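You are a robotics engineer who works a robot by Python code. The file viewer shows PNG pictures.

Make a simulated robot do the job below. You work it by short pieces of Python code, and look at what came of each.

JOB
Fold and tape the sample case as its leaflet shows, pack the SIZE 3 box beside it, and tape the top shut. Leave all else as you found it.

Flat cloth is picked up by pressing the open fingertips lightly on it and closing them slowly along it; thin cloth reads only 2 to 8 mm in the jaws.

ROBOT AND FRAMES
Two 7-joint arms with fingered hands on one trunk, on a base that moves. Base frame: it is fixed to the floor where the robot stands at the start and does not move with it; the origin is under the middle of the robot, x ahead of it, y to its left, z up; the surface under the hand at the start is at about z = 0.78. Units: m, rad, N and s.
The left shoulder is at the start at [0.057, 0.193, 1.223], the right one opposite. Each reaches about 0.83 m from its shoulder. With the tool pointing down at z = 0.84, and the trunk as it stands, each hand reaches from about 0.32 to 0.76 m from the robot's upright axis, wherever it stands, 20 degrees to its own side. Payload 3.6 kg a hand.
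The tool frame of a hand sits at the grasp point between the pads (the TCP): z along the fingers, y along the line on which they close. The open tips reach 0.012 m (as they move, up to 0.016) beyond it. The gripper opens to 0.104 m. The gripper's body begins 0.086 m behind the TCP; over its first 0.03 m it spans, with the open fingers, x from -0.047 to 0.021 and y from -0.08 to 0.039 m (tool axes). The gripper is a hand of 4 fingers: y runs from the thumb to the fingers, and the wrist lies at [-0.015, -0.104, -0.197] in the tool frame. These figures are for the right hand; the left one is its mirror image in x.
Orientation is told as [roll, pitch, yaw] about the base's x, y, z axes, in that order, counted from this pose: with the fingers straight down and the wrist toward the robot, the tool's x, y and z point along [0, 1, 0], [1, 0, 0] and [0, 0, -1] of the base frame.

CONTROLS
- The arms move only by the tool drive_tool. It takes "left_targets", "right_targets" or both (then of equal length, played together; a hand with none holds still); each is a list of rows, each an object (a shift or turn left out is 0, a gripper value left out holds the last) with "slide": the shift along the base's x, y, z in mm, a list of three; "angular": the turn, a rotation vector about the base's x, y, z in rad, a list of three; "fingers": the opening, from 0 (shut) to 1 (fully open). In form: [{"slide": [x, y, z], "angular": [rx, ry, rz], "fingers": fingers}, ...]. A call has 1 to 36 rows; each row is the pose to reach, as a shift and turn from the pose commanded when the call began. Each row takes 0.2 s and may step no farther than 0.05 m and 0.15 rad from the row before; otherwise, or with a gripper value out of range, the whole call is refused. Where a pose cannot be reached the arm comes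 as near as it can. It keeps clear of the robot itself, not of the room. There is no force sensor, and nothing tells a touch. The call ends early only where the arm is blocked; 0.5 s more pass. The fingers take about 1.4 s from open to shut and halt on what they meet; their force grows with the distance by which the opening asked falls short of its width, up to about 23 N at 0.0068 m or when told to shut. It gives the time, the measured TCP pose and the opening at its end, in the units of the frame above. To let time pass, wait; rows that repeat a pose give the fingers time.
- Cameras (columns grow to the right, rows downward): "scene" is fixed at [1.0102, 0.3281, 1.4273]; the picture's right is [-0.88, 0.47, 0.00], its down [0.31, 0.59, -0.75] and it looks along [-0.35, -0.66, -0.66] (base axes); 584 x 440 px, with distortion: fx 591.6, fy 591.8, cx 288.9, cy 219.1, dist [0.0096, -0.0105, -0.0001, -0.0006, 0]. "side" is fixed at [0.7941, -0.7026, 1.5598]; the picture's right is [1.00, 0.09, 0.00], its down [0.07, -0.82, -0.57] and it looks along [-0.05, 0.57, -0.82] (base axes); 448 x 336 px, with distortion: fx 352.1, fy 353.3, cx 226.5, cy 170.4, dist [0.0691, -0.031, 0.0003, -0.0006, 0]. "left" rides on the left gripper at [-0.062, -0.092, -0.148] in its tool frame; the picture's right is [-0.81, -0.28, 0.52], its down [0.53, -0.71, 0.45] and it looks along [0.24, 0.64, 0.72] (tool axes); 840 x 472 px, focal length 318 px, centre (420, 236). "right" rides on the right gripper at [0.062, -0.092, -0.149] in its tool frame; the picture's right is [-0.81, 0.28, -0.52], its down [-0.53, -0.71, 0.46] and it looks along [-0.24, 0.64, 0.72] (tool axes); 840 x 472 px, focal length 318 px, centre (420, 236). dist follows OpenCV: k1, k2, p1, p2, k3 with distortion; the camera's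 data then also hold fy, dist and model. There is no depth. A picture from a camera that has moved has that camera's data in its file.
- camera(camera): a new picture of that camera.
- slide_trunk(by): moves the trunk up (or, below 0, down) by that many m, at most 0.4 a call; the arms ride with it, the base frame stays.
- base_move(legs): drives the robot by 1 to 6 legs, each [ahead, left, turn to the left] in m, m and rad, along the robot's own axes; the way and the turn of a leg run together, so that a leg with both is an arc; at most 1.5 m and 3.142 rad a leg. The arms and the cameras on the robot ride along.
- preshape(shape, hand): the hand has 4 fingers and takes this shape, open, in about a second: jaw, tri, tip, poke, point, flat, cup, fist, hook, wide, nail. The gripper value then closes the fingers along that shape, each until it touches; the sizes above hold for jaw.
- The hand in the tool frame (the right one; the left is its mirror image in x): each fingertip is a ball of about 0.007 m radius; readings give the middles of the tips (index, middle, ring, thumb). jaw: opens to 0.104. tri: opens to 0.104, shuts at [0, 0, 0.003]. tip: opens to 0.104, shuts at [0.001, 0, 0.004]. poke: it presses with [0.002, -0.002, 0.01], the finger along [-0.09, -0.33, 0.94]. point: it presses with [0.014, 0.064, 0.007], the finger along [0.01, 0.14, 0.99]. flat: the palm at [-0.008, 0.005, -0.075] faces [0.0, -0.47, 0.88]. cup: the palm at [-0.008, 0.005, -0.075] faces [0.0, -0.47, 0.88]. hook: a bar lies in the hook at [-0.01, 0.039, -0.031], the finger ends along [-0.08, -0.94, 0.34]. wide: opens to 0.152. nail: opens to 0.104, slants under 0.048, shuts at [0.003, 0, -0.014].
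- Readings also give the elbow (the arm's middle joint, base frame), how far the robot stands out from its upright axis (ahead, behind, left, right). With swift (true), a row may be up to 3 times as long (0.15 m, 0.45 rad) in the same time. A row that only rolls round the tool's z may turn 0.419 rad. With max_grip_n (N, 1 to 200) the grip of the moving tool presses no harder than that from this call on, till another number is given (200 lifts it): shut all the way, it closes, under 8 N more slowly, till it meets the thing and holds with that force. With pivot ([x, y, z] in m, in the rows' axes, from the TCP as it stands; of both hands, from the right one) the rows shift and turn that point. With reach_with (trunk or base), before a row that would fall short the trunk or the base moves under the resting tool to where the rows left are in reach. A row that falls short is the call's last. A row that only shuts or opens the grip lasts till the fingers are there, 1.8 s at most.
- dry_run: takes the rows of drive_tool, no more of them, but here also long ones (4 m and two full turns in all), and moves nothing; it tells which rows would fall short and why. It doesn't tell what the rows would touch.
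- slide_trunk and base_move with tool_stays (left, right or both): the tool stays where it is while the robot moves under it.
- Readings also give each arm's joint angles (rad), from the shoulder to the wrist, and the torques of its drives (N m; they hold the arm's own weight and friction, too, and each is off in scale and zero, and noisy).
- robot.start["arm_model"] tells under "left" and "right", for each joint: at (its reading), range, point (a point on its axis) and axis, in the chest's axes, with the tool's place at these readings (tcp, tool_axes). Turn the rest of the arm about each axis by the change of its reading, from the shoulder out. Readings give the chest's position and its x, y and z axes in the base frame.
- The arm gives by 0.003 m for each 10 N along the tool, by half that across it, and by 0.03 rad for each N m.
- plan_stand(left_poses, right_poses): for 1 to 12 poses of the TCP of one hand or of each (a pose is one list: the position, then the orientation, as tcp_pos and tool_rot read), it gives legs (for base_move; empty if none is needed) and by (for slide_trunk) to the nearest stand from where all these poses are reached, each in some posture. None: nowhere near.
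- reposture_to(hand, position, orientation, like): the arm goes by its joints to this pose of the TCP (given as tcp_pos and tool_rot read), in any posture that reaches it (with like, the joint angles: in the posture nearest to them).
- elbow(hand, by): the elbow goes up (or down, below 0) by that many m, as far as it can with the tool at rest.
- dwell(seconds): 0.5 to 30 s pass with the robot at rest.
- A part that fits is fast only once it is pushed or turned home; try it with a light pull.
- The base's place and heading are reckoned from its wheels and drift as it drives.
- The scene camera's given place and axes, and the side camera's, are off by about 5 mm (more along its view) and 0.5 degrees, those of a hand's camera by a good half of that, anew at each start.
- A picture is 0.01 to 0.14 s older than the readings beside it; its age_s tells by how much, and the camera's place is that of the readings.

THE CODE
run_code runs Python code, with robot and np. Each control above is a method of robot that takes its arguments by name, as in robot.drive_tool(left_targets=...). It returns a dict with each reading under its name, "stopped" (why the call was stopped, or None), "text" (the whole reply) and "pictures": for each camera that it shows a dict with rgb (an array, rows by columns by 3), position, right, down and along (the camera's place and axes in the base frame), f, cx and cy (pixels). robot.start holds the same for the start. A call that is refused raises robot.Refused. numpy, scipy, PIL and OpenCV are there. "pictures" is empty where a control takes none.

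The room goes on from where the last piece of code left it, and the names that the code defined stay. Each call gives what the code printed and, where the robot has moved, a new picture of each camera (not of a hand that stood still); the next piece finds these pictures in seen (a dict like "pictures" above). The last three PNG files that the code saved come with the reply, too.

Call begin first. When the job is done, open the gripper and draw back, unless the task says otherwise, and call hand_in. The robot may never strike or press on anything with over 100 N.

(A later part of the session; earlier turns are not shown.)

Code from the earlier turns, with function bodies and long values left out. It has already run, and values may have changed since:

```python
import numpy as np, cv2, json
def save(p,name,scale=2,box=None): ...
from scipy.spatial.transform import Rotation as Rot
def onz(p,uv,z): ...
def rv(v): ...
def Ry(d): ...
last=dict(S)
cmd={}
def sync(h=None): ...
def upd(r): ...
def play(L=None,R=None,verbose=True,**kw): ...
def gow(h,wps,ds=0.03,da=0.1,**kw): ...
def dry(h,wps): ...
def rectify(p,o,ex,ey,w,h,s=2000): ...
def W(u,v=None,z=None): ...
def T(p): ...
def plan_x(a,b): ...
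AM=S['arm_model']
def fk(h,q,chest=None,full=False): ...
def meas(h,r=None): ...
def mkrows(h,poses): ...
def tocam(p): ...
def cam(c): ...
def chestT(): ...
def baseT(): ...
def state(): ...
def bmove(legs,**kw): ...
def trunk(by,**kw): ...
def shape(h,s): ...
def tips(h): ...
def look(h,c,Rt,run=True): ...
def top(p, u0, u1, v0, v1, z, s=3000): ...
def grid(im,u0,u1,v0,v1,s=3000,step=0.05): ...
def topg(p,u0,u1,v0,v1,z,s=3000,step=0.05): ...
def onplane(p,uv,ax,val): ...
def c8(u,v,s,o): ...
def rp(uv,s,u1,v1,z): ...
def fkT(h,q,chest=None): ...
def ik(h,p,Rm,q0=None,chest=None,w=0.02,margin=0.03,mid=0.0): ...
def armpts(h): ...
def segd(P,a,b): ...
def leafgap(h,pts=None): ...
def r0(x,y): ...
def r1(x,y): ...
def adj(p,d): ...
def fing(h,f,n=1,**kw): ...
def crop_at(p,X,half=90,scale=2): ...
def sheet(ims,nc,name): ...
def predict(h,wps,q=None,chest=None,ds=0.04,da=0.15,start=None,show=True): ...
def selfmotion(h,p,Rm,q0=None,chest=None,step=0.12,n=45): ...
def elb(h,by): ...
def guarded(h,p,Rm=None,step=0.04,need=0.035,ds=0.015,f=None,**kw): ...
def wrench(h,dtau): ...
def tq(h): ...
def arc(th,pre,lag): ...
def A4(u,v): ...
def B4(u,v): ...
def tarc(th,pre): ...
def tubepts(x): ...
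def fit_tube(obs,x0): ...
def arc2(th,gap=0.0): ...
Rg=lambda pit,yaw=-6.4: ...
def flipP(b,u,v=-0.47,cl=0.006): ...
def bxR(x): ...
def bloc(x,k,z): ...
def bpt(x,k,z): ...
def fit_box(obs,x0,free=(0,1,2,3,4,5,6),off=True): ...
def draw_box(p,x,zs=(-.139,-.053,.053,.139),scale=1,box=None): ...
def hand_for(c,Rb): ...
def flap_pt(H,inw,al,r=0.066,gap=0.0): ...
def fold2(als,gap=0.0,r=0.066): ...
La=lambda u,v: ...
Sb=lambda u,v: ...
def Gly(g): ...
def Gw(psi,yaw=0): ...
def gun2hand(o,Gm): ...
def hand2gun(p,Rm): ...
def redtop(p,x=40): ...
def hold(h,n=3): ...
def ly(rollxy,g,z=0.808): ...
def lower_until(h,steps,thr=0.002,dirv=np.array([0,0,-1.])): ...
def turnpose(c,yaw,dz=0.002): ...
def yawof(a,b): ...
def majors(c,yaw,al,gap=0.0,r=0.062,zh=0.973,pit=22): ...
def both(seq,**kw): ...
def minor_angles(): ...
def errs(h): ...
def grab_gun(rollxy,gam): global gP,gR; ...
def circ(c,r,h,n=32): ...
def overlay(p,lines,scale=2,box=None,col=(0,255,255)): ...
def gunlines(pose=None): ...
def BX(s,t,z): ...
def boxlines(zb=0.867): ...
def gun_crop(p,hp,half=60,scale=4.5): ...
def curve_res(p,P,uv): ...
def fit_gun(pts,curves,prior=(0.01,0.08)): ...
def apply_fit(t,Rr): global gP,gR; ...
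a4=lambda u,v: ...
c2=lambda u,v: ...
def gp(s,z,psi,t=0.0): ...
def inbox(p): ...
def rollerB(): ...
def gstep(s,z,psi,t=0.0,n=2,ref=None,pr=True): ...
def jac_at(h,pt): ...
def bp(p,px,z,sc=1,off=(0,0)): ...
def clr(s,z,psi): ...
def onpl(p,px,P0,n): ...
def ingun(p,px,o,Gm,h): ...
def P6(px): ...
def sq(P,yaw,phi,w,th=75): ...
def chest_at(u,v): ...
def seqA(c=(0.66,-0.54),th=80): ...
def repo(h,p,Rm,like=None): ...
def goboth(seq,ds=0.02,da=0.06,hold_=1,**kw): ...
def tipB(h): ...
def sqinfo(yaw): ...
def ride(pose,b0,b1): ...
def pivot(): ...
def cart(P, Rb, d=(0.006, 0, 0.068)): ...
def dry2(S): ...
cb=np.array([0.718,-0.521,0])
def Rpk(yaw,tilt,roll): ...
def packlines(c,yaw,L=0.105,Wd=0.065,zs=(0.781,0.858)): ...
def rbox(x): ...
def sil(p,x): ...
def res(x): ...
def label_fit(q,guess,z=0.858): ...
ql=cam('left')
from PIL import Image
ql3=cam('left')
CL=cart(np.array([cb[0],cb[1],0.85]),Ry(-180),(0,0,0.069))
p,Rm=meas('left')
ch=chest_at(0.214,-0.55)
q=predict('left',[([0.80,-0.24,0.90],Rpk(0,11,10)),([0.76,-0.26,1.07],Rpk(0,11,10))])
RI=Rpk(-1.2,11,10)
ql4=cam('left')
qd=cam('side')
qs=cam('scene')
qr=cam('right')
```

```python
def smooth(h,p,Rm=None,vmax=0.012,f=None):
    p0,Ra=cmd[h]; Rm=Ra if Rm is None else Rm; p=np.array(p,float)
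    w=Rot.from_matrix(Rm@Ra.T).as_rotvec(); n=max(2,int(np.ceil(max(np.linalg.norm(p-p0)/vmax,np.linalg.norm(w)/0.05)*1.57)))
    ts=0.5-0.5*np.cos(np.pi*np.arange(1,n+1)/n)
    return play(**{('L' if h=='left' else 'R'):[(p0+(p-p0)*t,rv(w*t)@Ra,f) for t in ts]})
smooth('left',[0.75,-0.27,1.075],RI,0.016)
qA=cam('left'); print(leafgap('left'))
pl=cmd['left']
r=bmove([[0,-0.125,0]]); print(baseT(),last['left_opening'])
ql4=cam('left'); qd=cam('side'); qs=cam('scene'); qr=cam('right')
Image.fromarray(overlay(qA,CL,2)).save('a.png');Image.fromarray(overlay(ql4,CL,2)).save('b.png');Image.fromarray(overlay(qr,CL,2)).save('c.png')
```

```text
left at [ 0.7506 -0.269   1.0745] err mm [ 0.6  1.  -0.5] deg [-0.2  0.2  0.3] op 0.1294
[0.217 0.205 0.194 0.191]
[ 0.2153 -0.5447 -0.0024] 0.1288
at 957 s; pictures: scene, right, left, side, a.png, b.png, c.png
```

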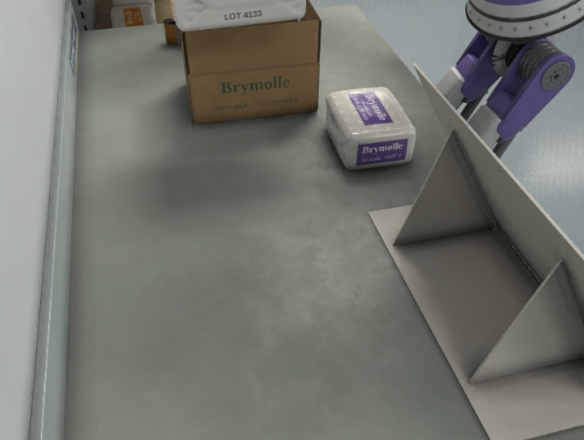

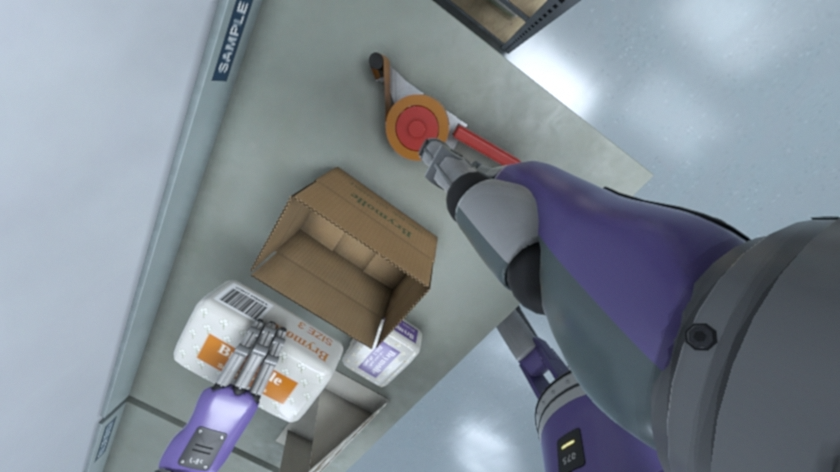

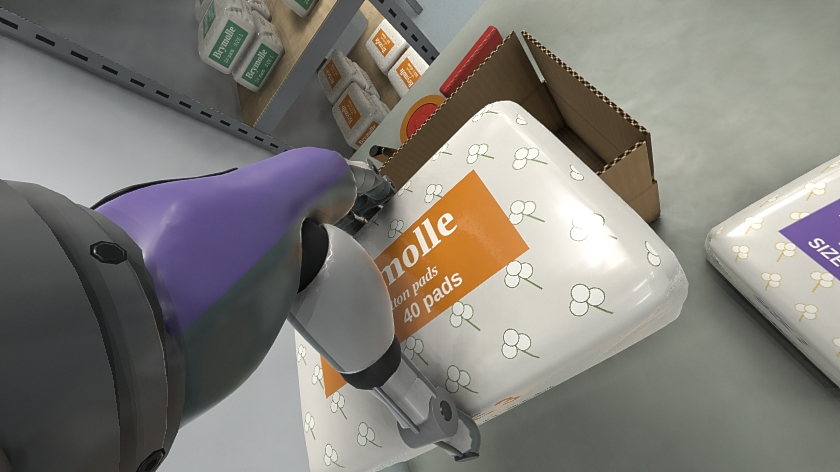

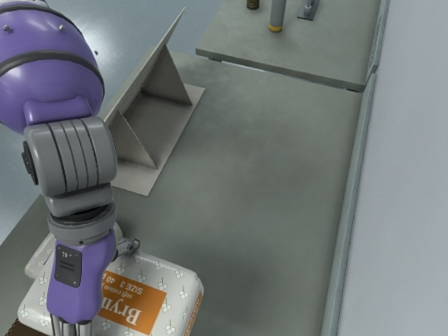

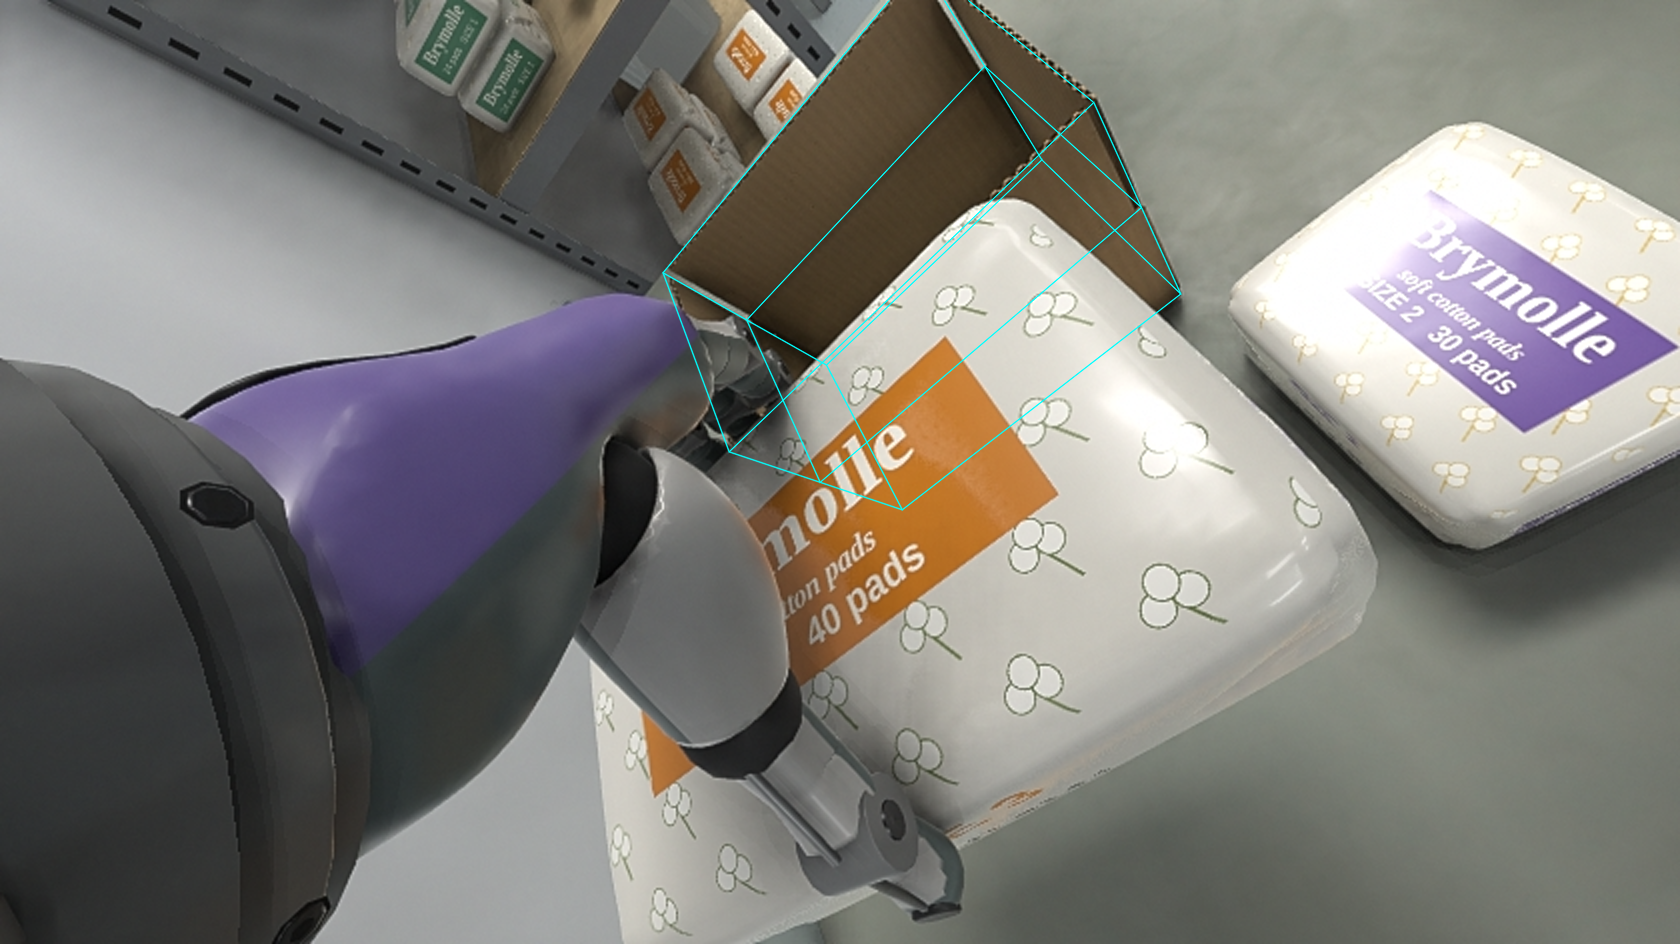

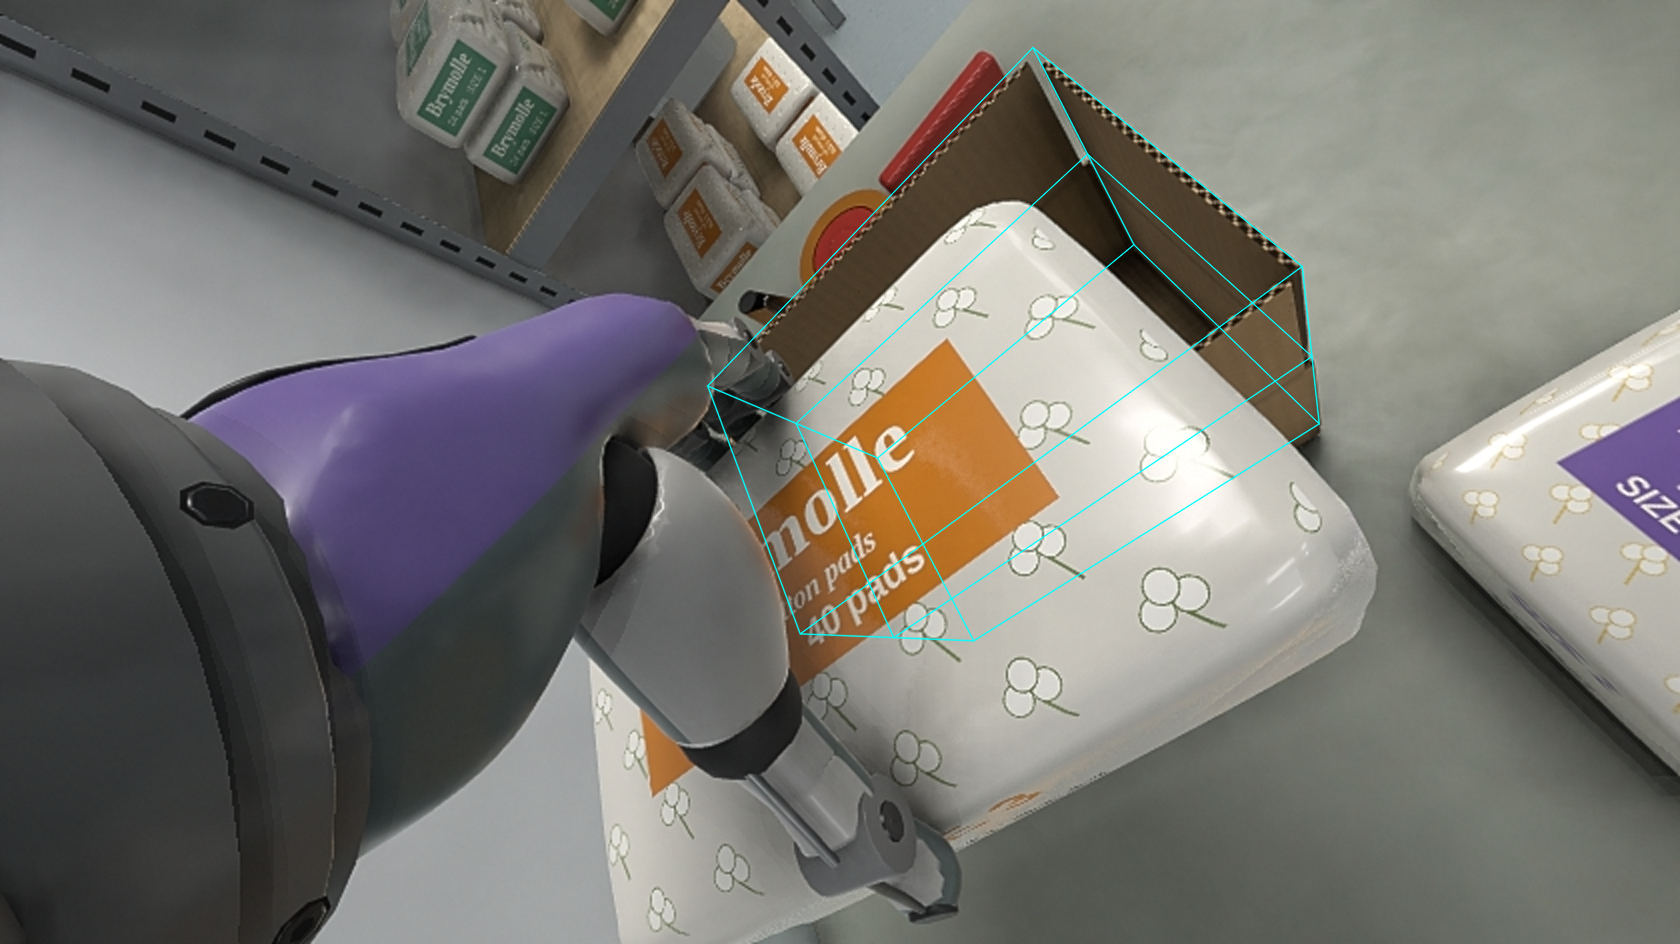

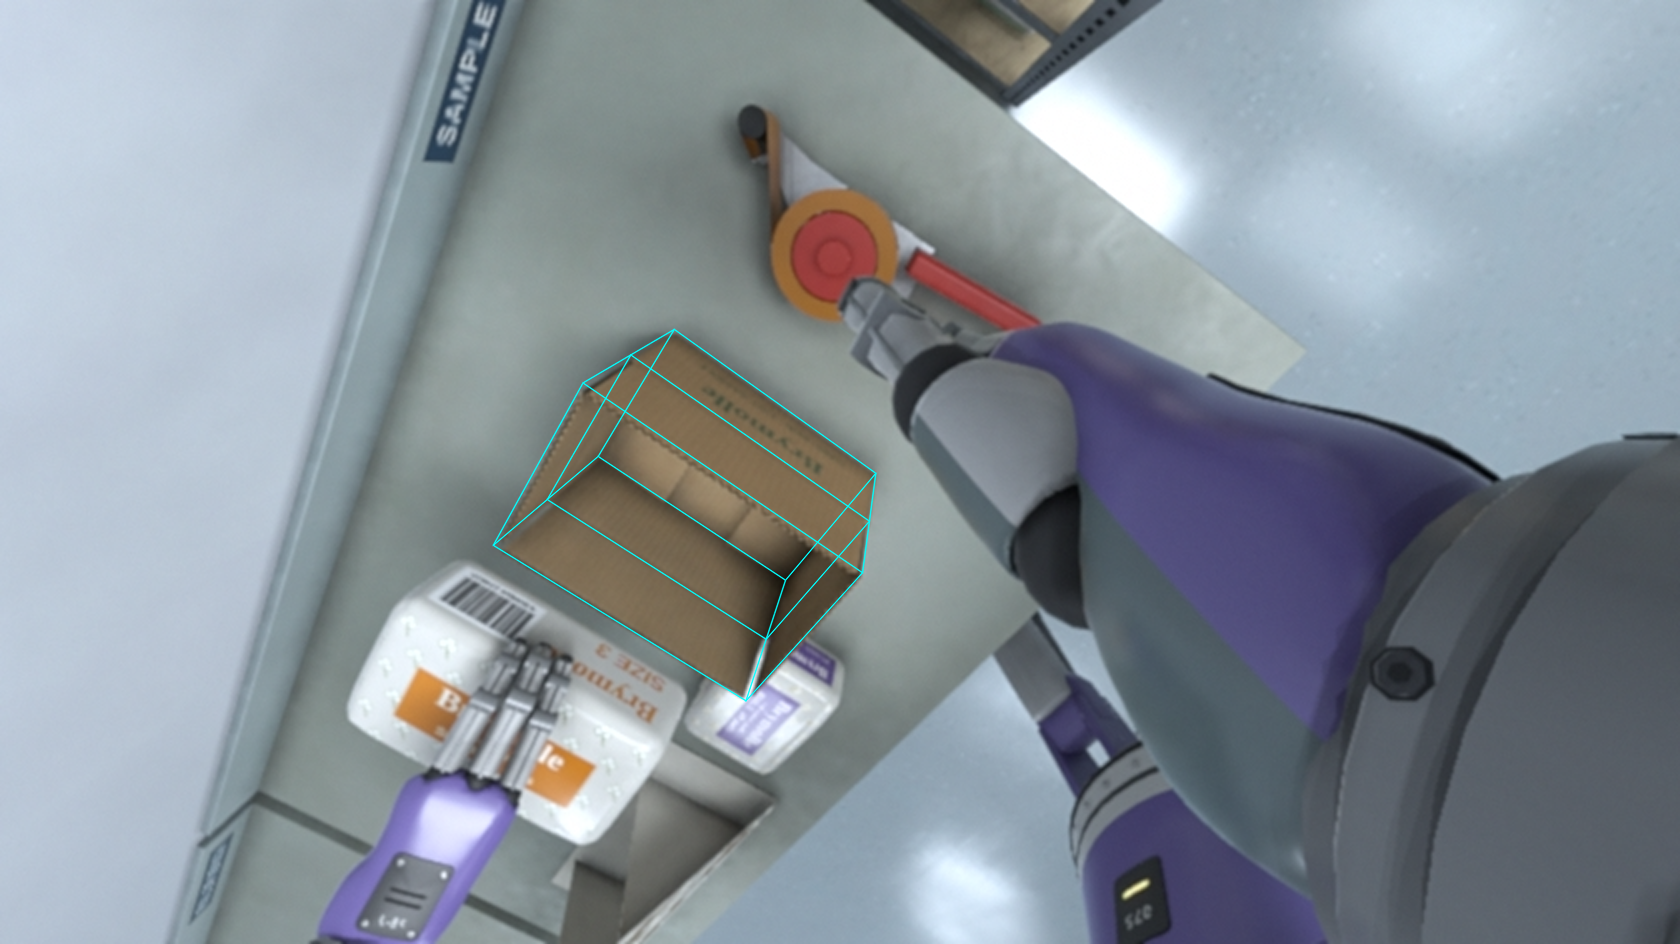

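```python
smooth('left',[0.719,-0.512,1.07],RI,0.014)
smooth('left',[0.719,-0.512,1.048],RI,0.008)
ql4=cam('left'); qs=cam('scene'); qr=cam('right')
save(ql4,'a.png',2); save(qr,'b.png',3,(100,100,520,440)); save(qs,'c.png',4,(120,0,380,150))
```

```text
left at [ 0.7199 -0.5112  1.0712] err mm [0.9 0.8 1.2] deg [-0.1  0.1 -0.2] op 0.1283
left at [ 0.7196 -0.5105  1.0479] err mm [ 0.6  1.5 -0.1] deg [-0.1  0.2 -0.2] op 0.1282
at 963 s; pictures: scene, left, side, a.png, b.png, c.png
```

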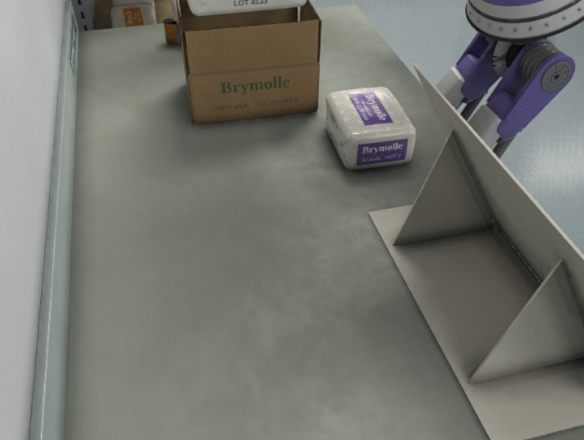

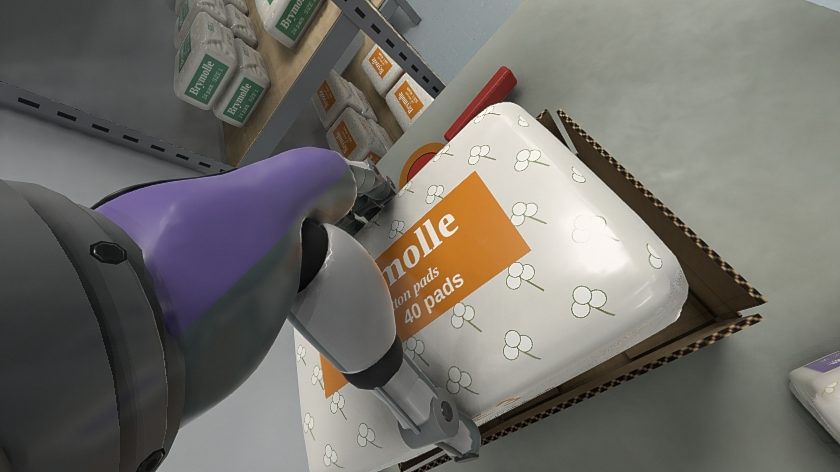

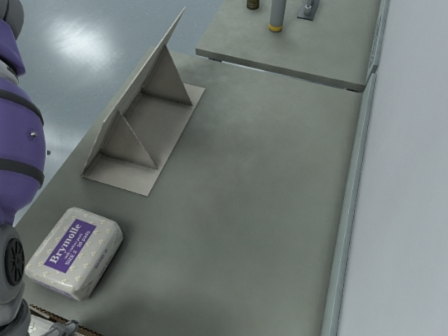

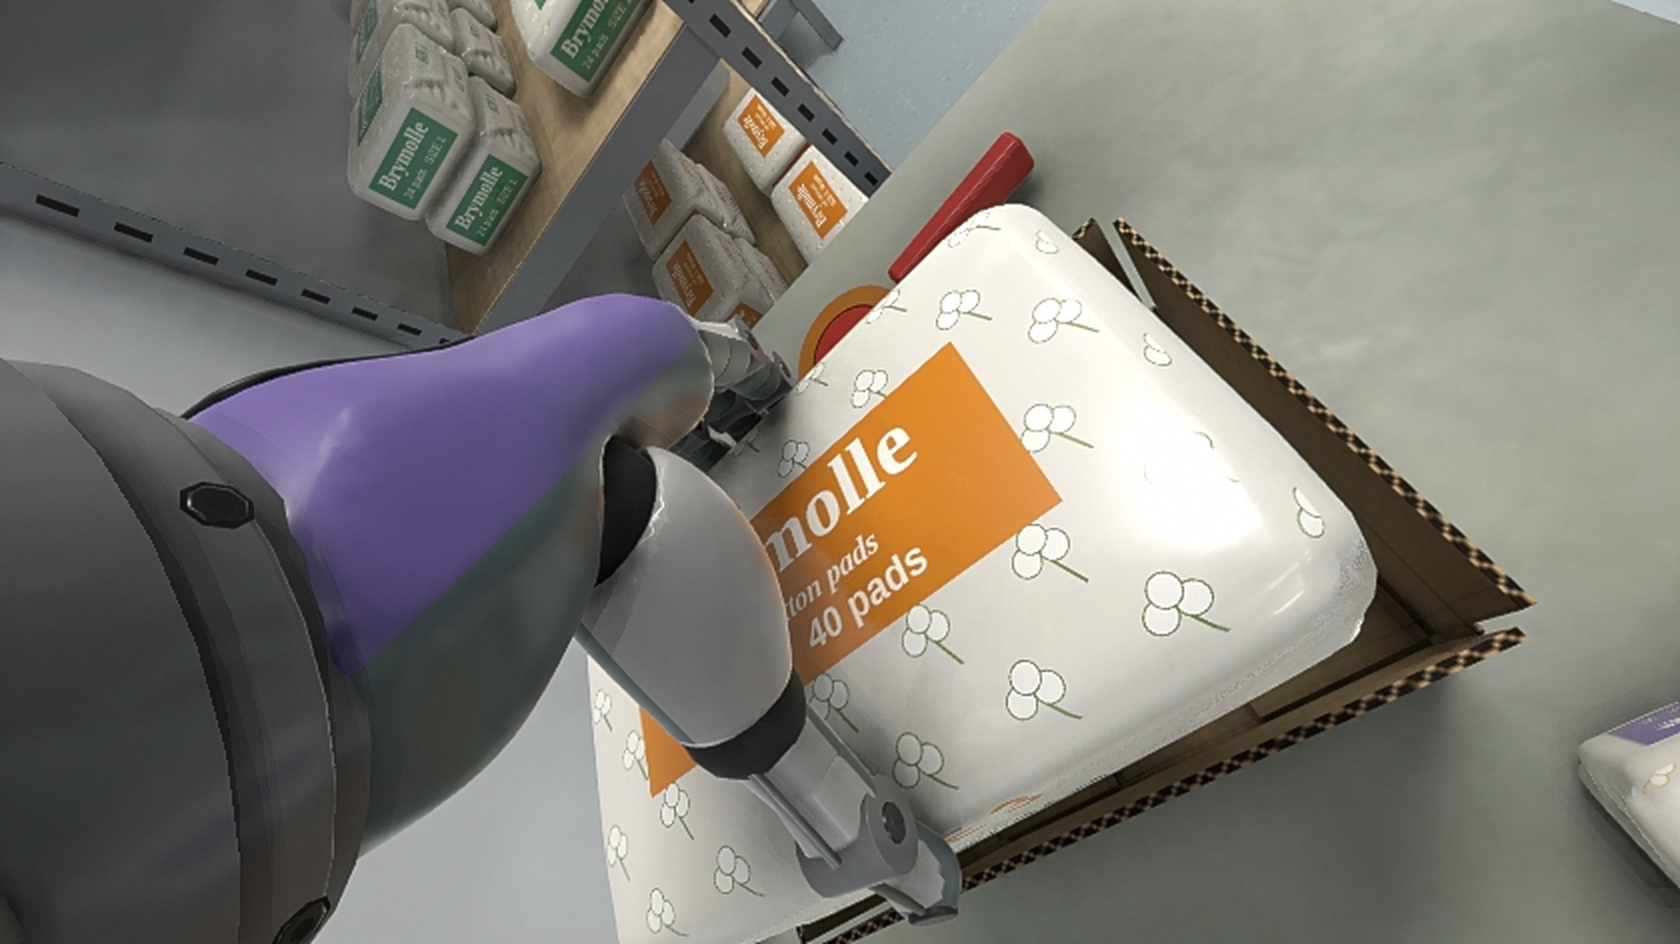

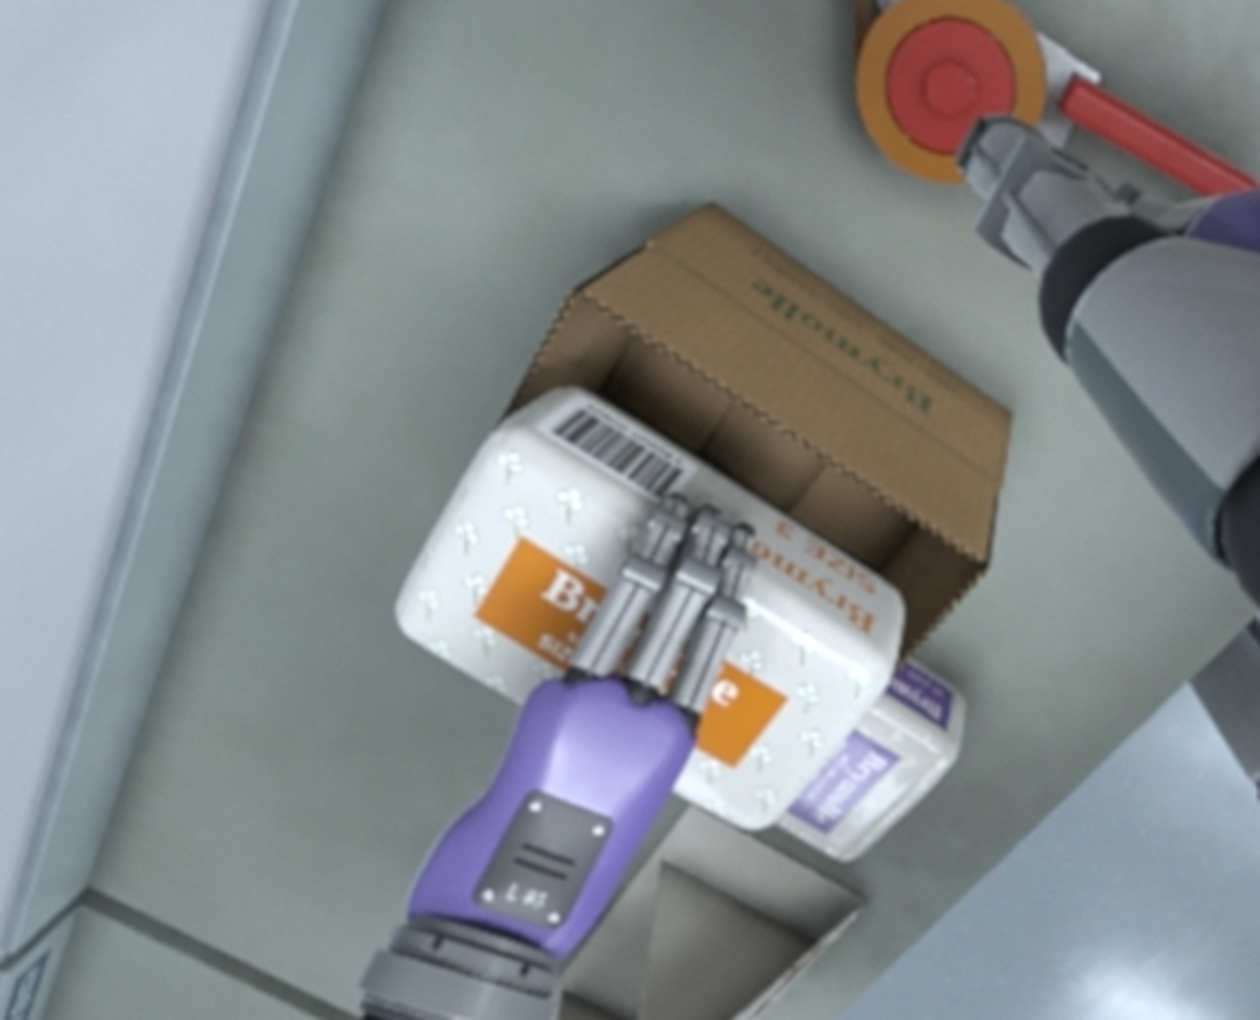

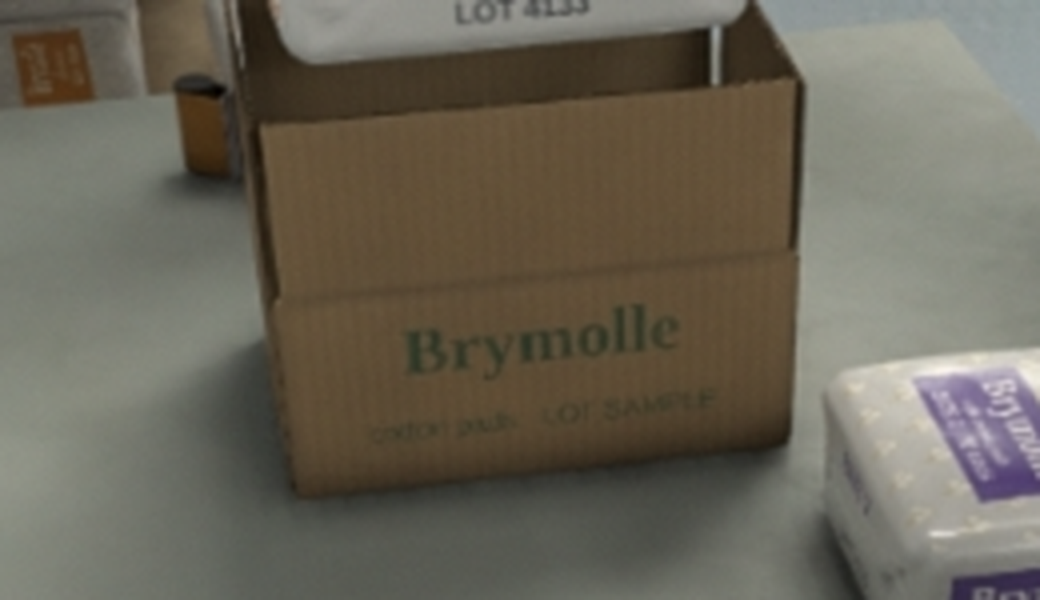

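```python
for px in[(1520,636),(812,938),(1120,224),(1528,602),(1090,224)]: print(px,bp(ql4,px,0.975,2).round(4) if False else onz(ql4,(np.array(px)+.5)/2-.5,0.975).round(4))
for px in[(585,295),(985,565),(575,292)]: print(px,onz(qr,(np.array(px)+.5)/3-.5+100,0.975).round(4))
t0=tq('left')
smooth('left',[0.719,-0.513,1.005],RI,0.008); print(wrench('left',tq('left')-t0).round(1))
ql4=cam('left'); qs=cam('scene'); qr=cam('right')
save(ql4,'a.png',2); save(qr,'b.png',3,(100,100,520,440)); save(qs,'c.png',4,(120,0,380,150))
```

```text
(1520, 636) [ 0.5982 -0.431   0.975 ]
(812, 938) [ 0.8412 -0.4369  0.975 ]
(1120, 224) [ 0.5922 -0.5968  0.975 ]
(1528, 602) [ 0.5919 -0.4364  0.975 ]
(1090, 224) [ 0.599  -0.6059  0.975 ]
(585, 295) [ 0.8352 -0.6049  0.975 ]
(985, 565) [ 0.5916 -0.6043  0.975 ]
(575, 292) [ 0.84   -0.6032  0.975 ]
left at [ 0.7187 -0.5113  1.0057] err mm [-0.3  1.7  0.7] deg [-0.1  0.2 -0.2] op 0.1283
[-0.8  0.8  1.4]
at 965 s; pictures: scene, left, side, a.png, b.png, c.png
```

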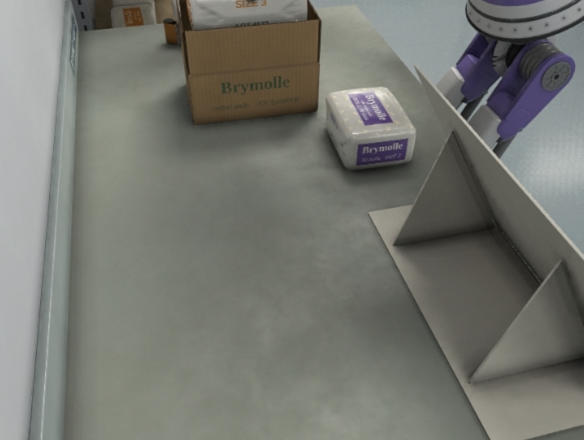

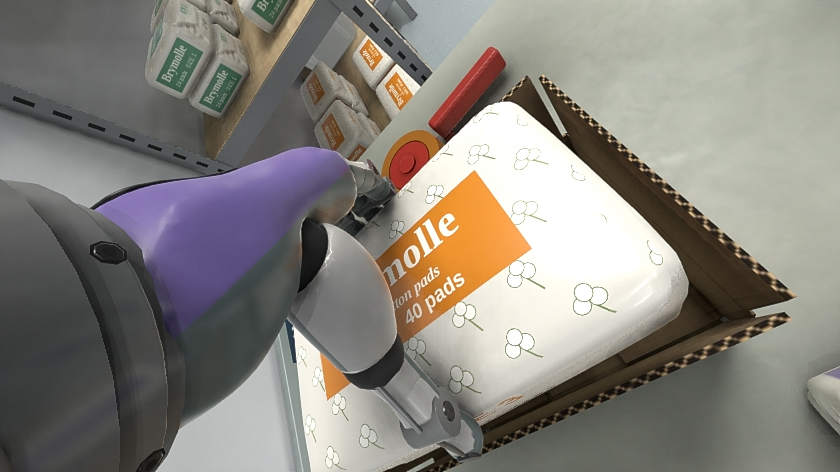

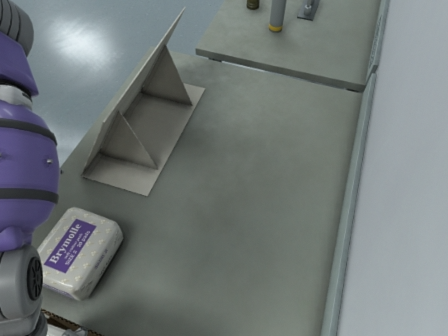

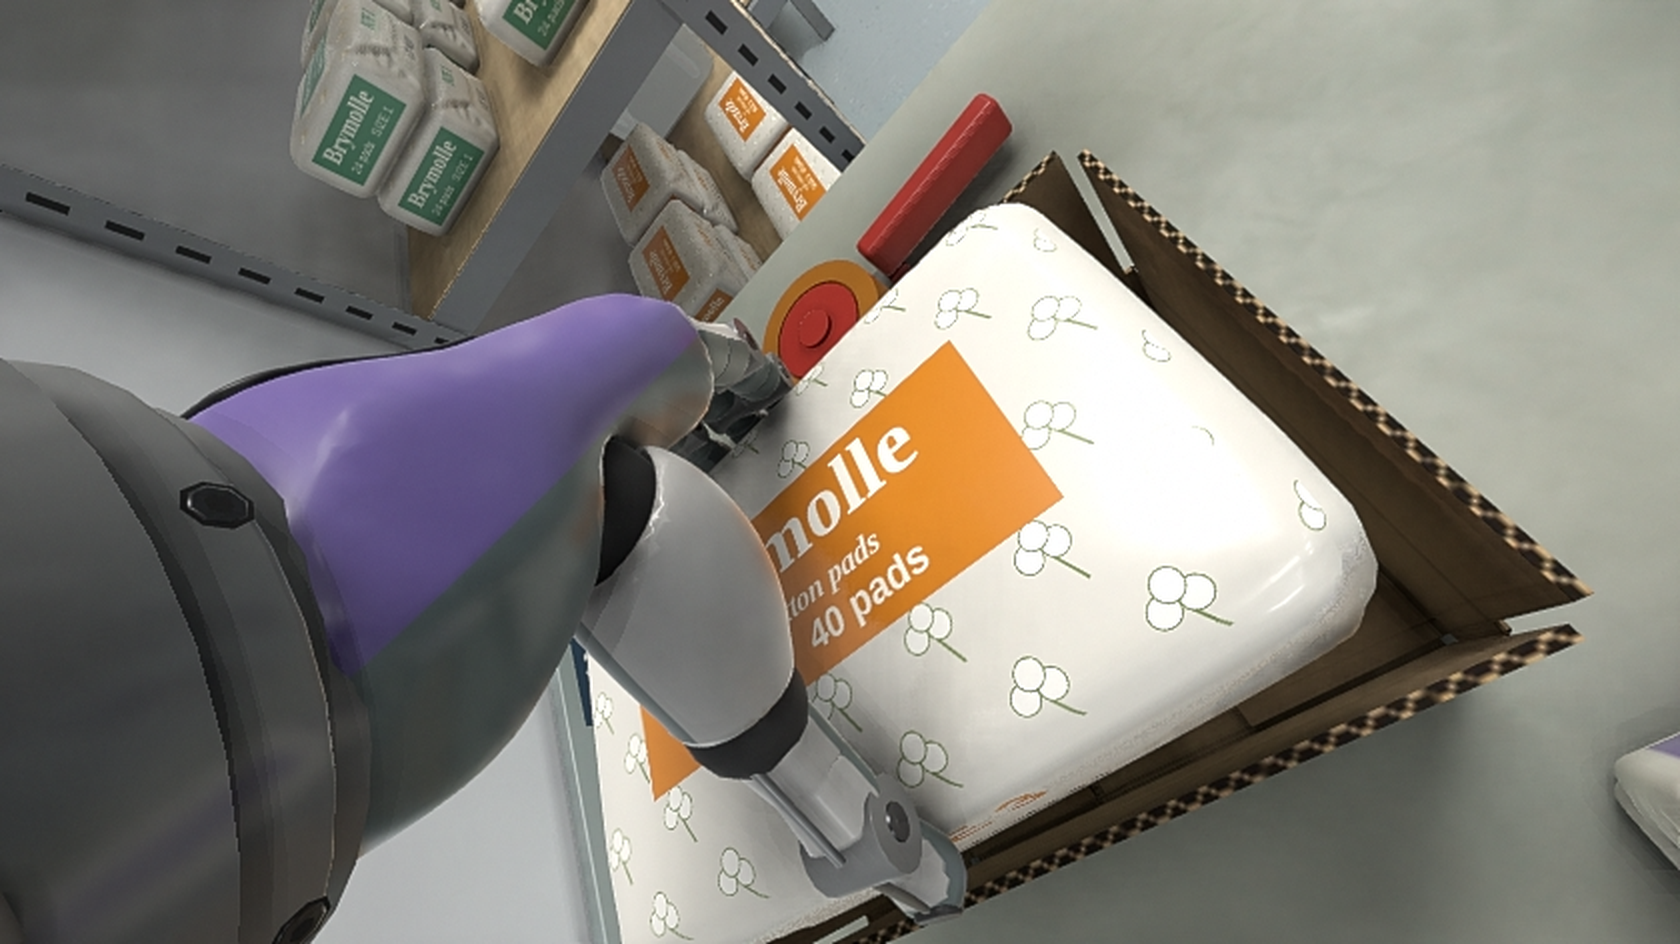

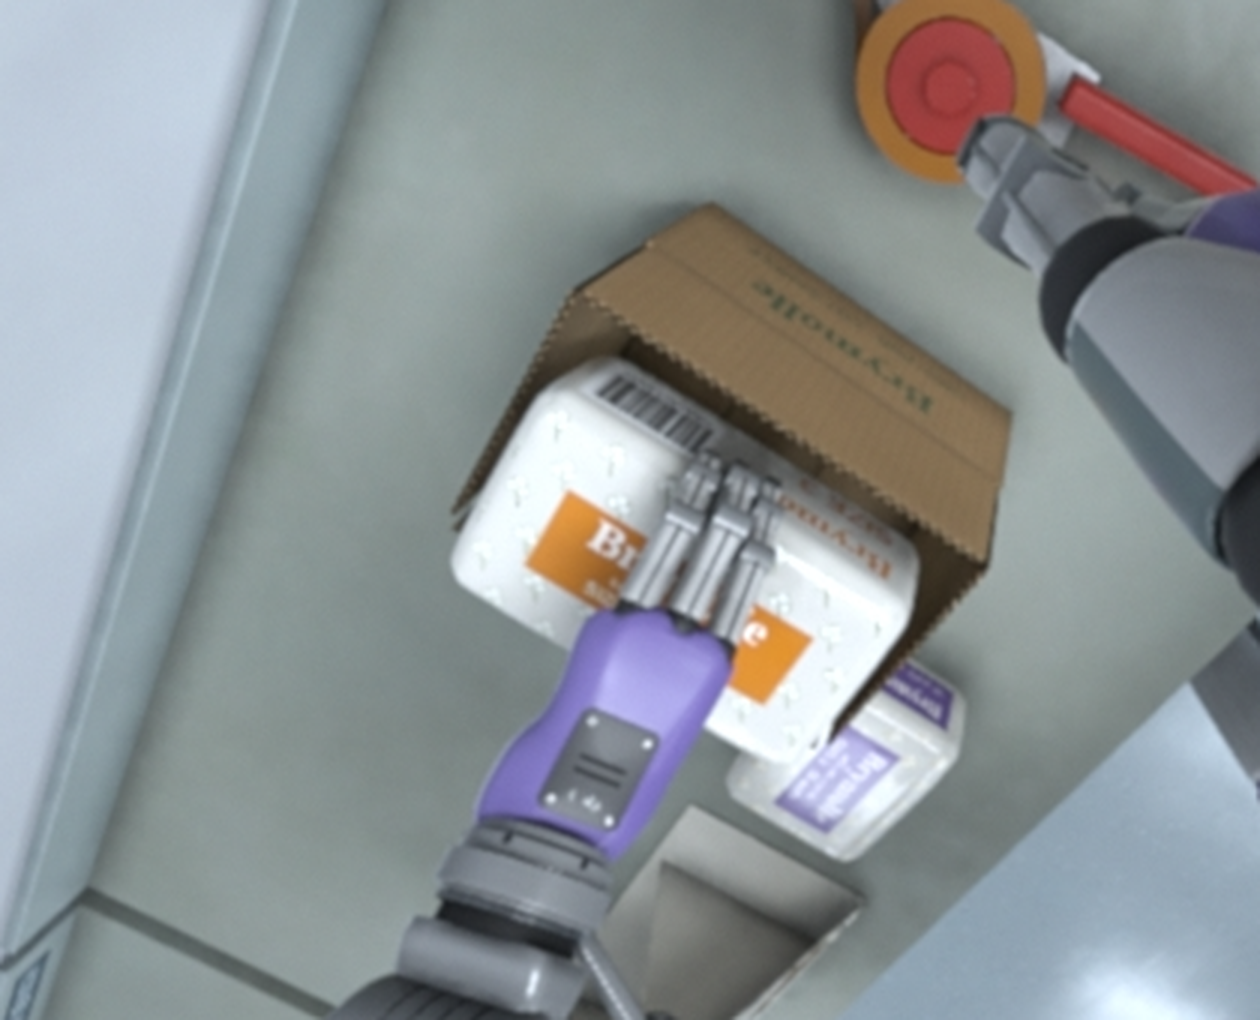

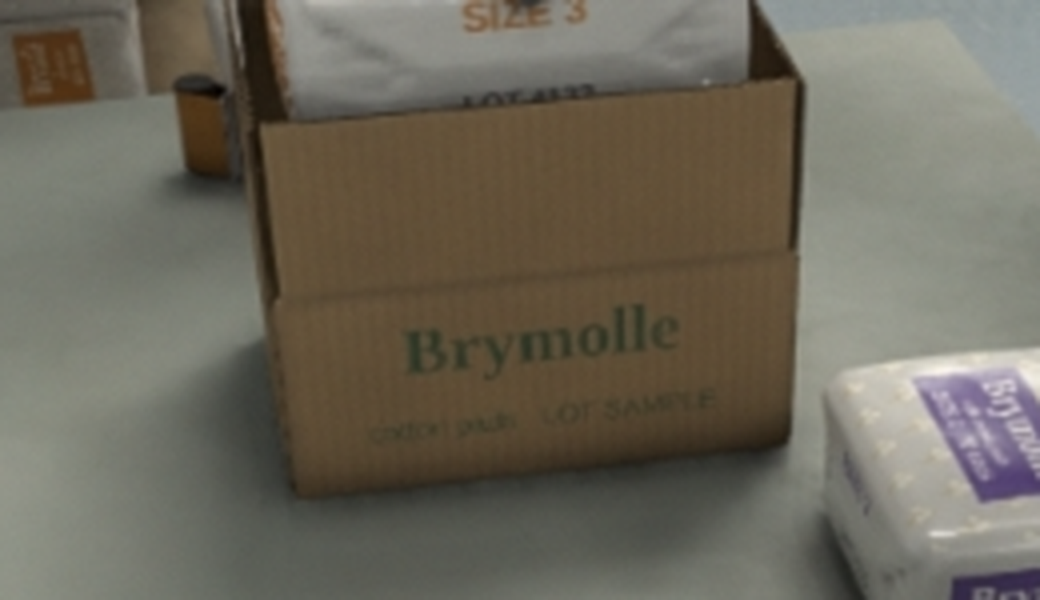

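```python
RI=Rpk(-2.2,11,10)
smooth('left',[0.717,-0.514,0.976],RI,0.008); print(wrench('left',tq('left')-t0).round(1)); print(tips('left'))
qa=cam('left'); qra=cam('right')
smooth('left',[0.717,-0.522,0.974],RI,0.006); print(wrench('left',tq('left')-t0).round(1))
ql4=cam('left'); qs=cam('scene'); qr=cam('right')
save(ql4,'a.png',2); save(qr,'b.png',4,(220,140,460,360)); save(qs,'c.png',4,(120,0,380,150))
```

```text
left at [ 0.7179 -0.5134  0.9754] err mm [ 0.9  0.6 -0.6] deg [-0.   0.2 -0.2] op 0.1285
[-0.9 -0.7  0.4]
[[ 0.7101 -0.5843  0.9687]
 [ 0.7282 -0.5841  0.9673]
 [ 0.7427 -0.5844  0.9737]
 [ 0.7182 -0.4453  0.9925]]
left at [ 0.7161 -0.5217  0.9742] err mm [-0.9  0.3  0.2] deg [-0.   0.2 -0.2] op 0.1291
[-2.   0.7  1.4]
at 967 s; pictures: scene, left, side, a.png, b.png, c.png
```

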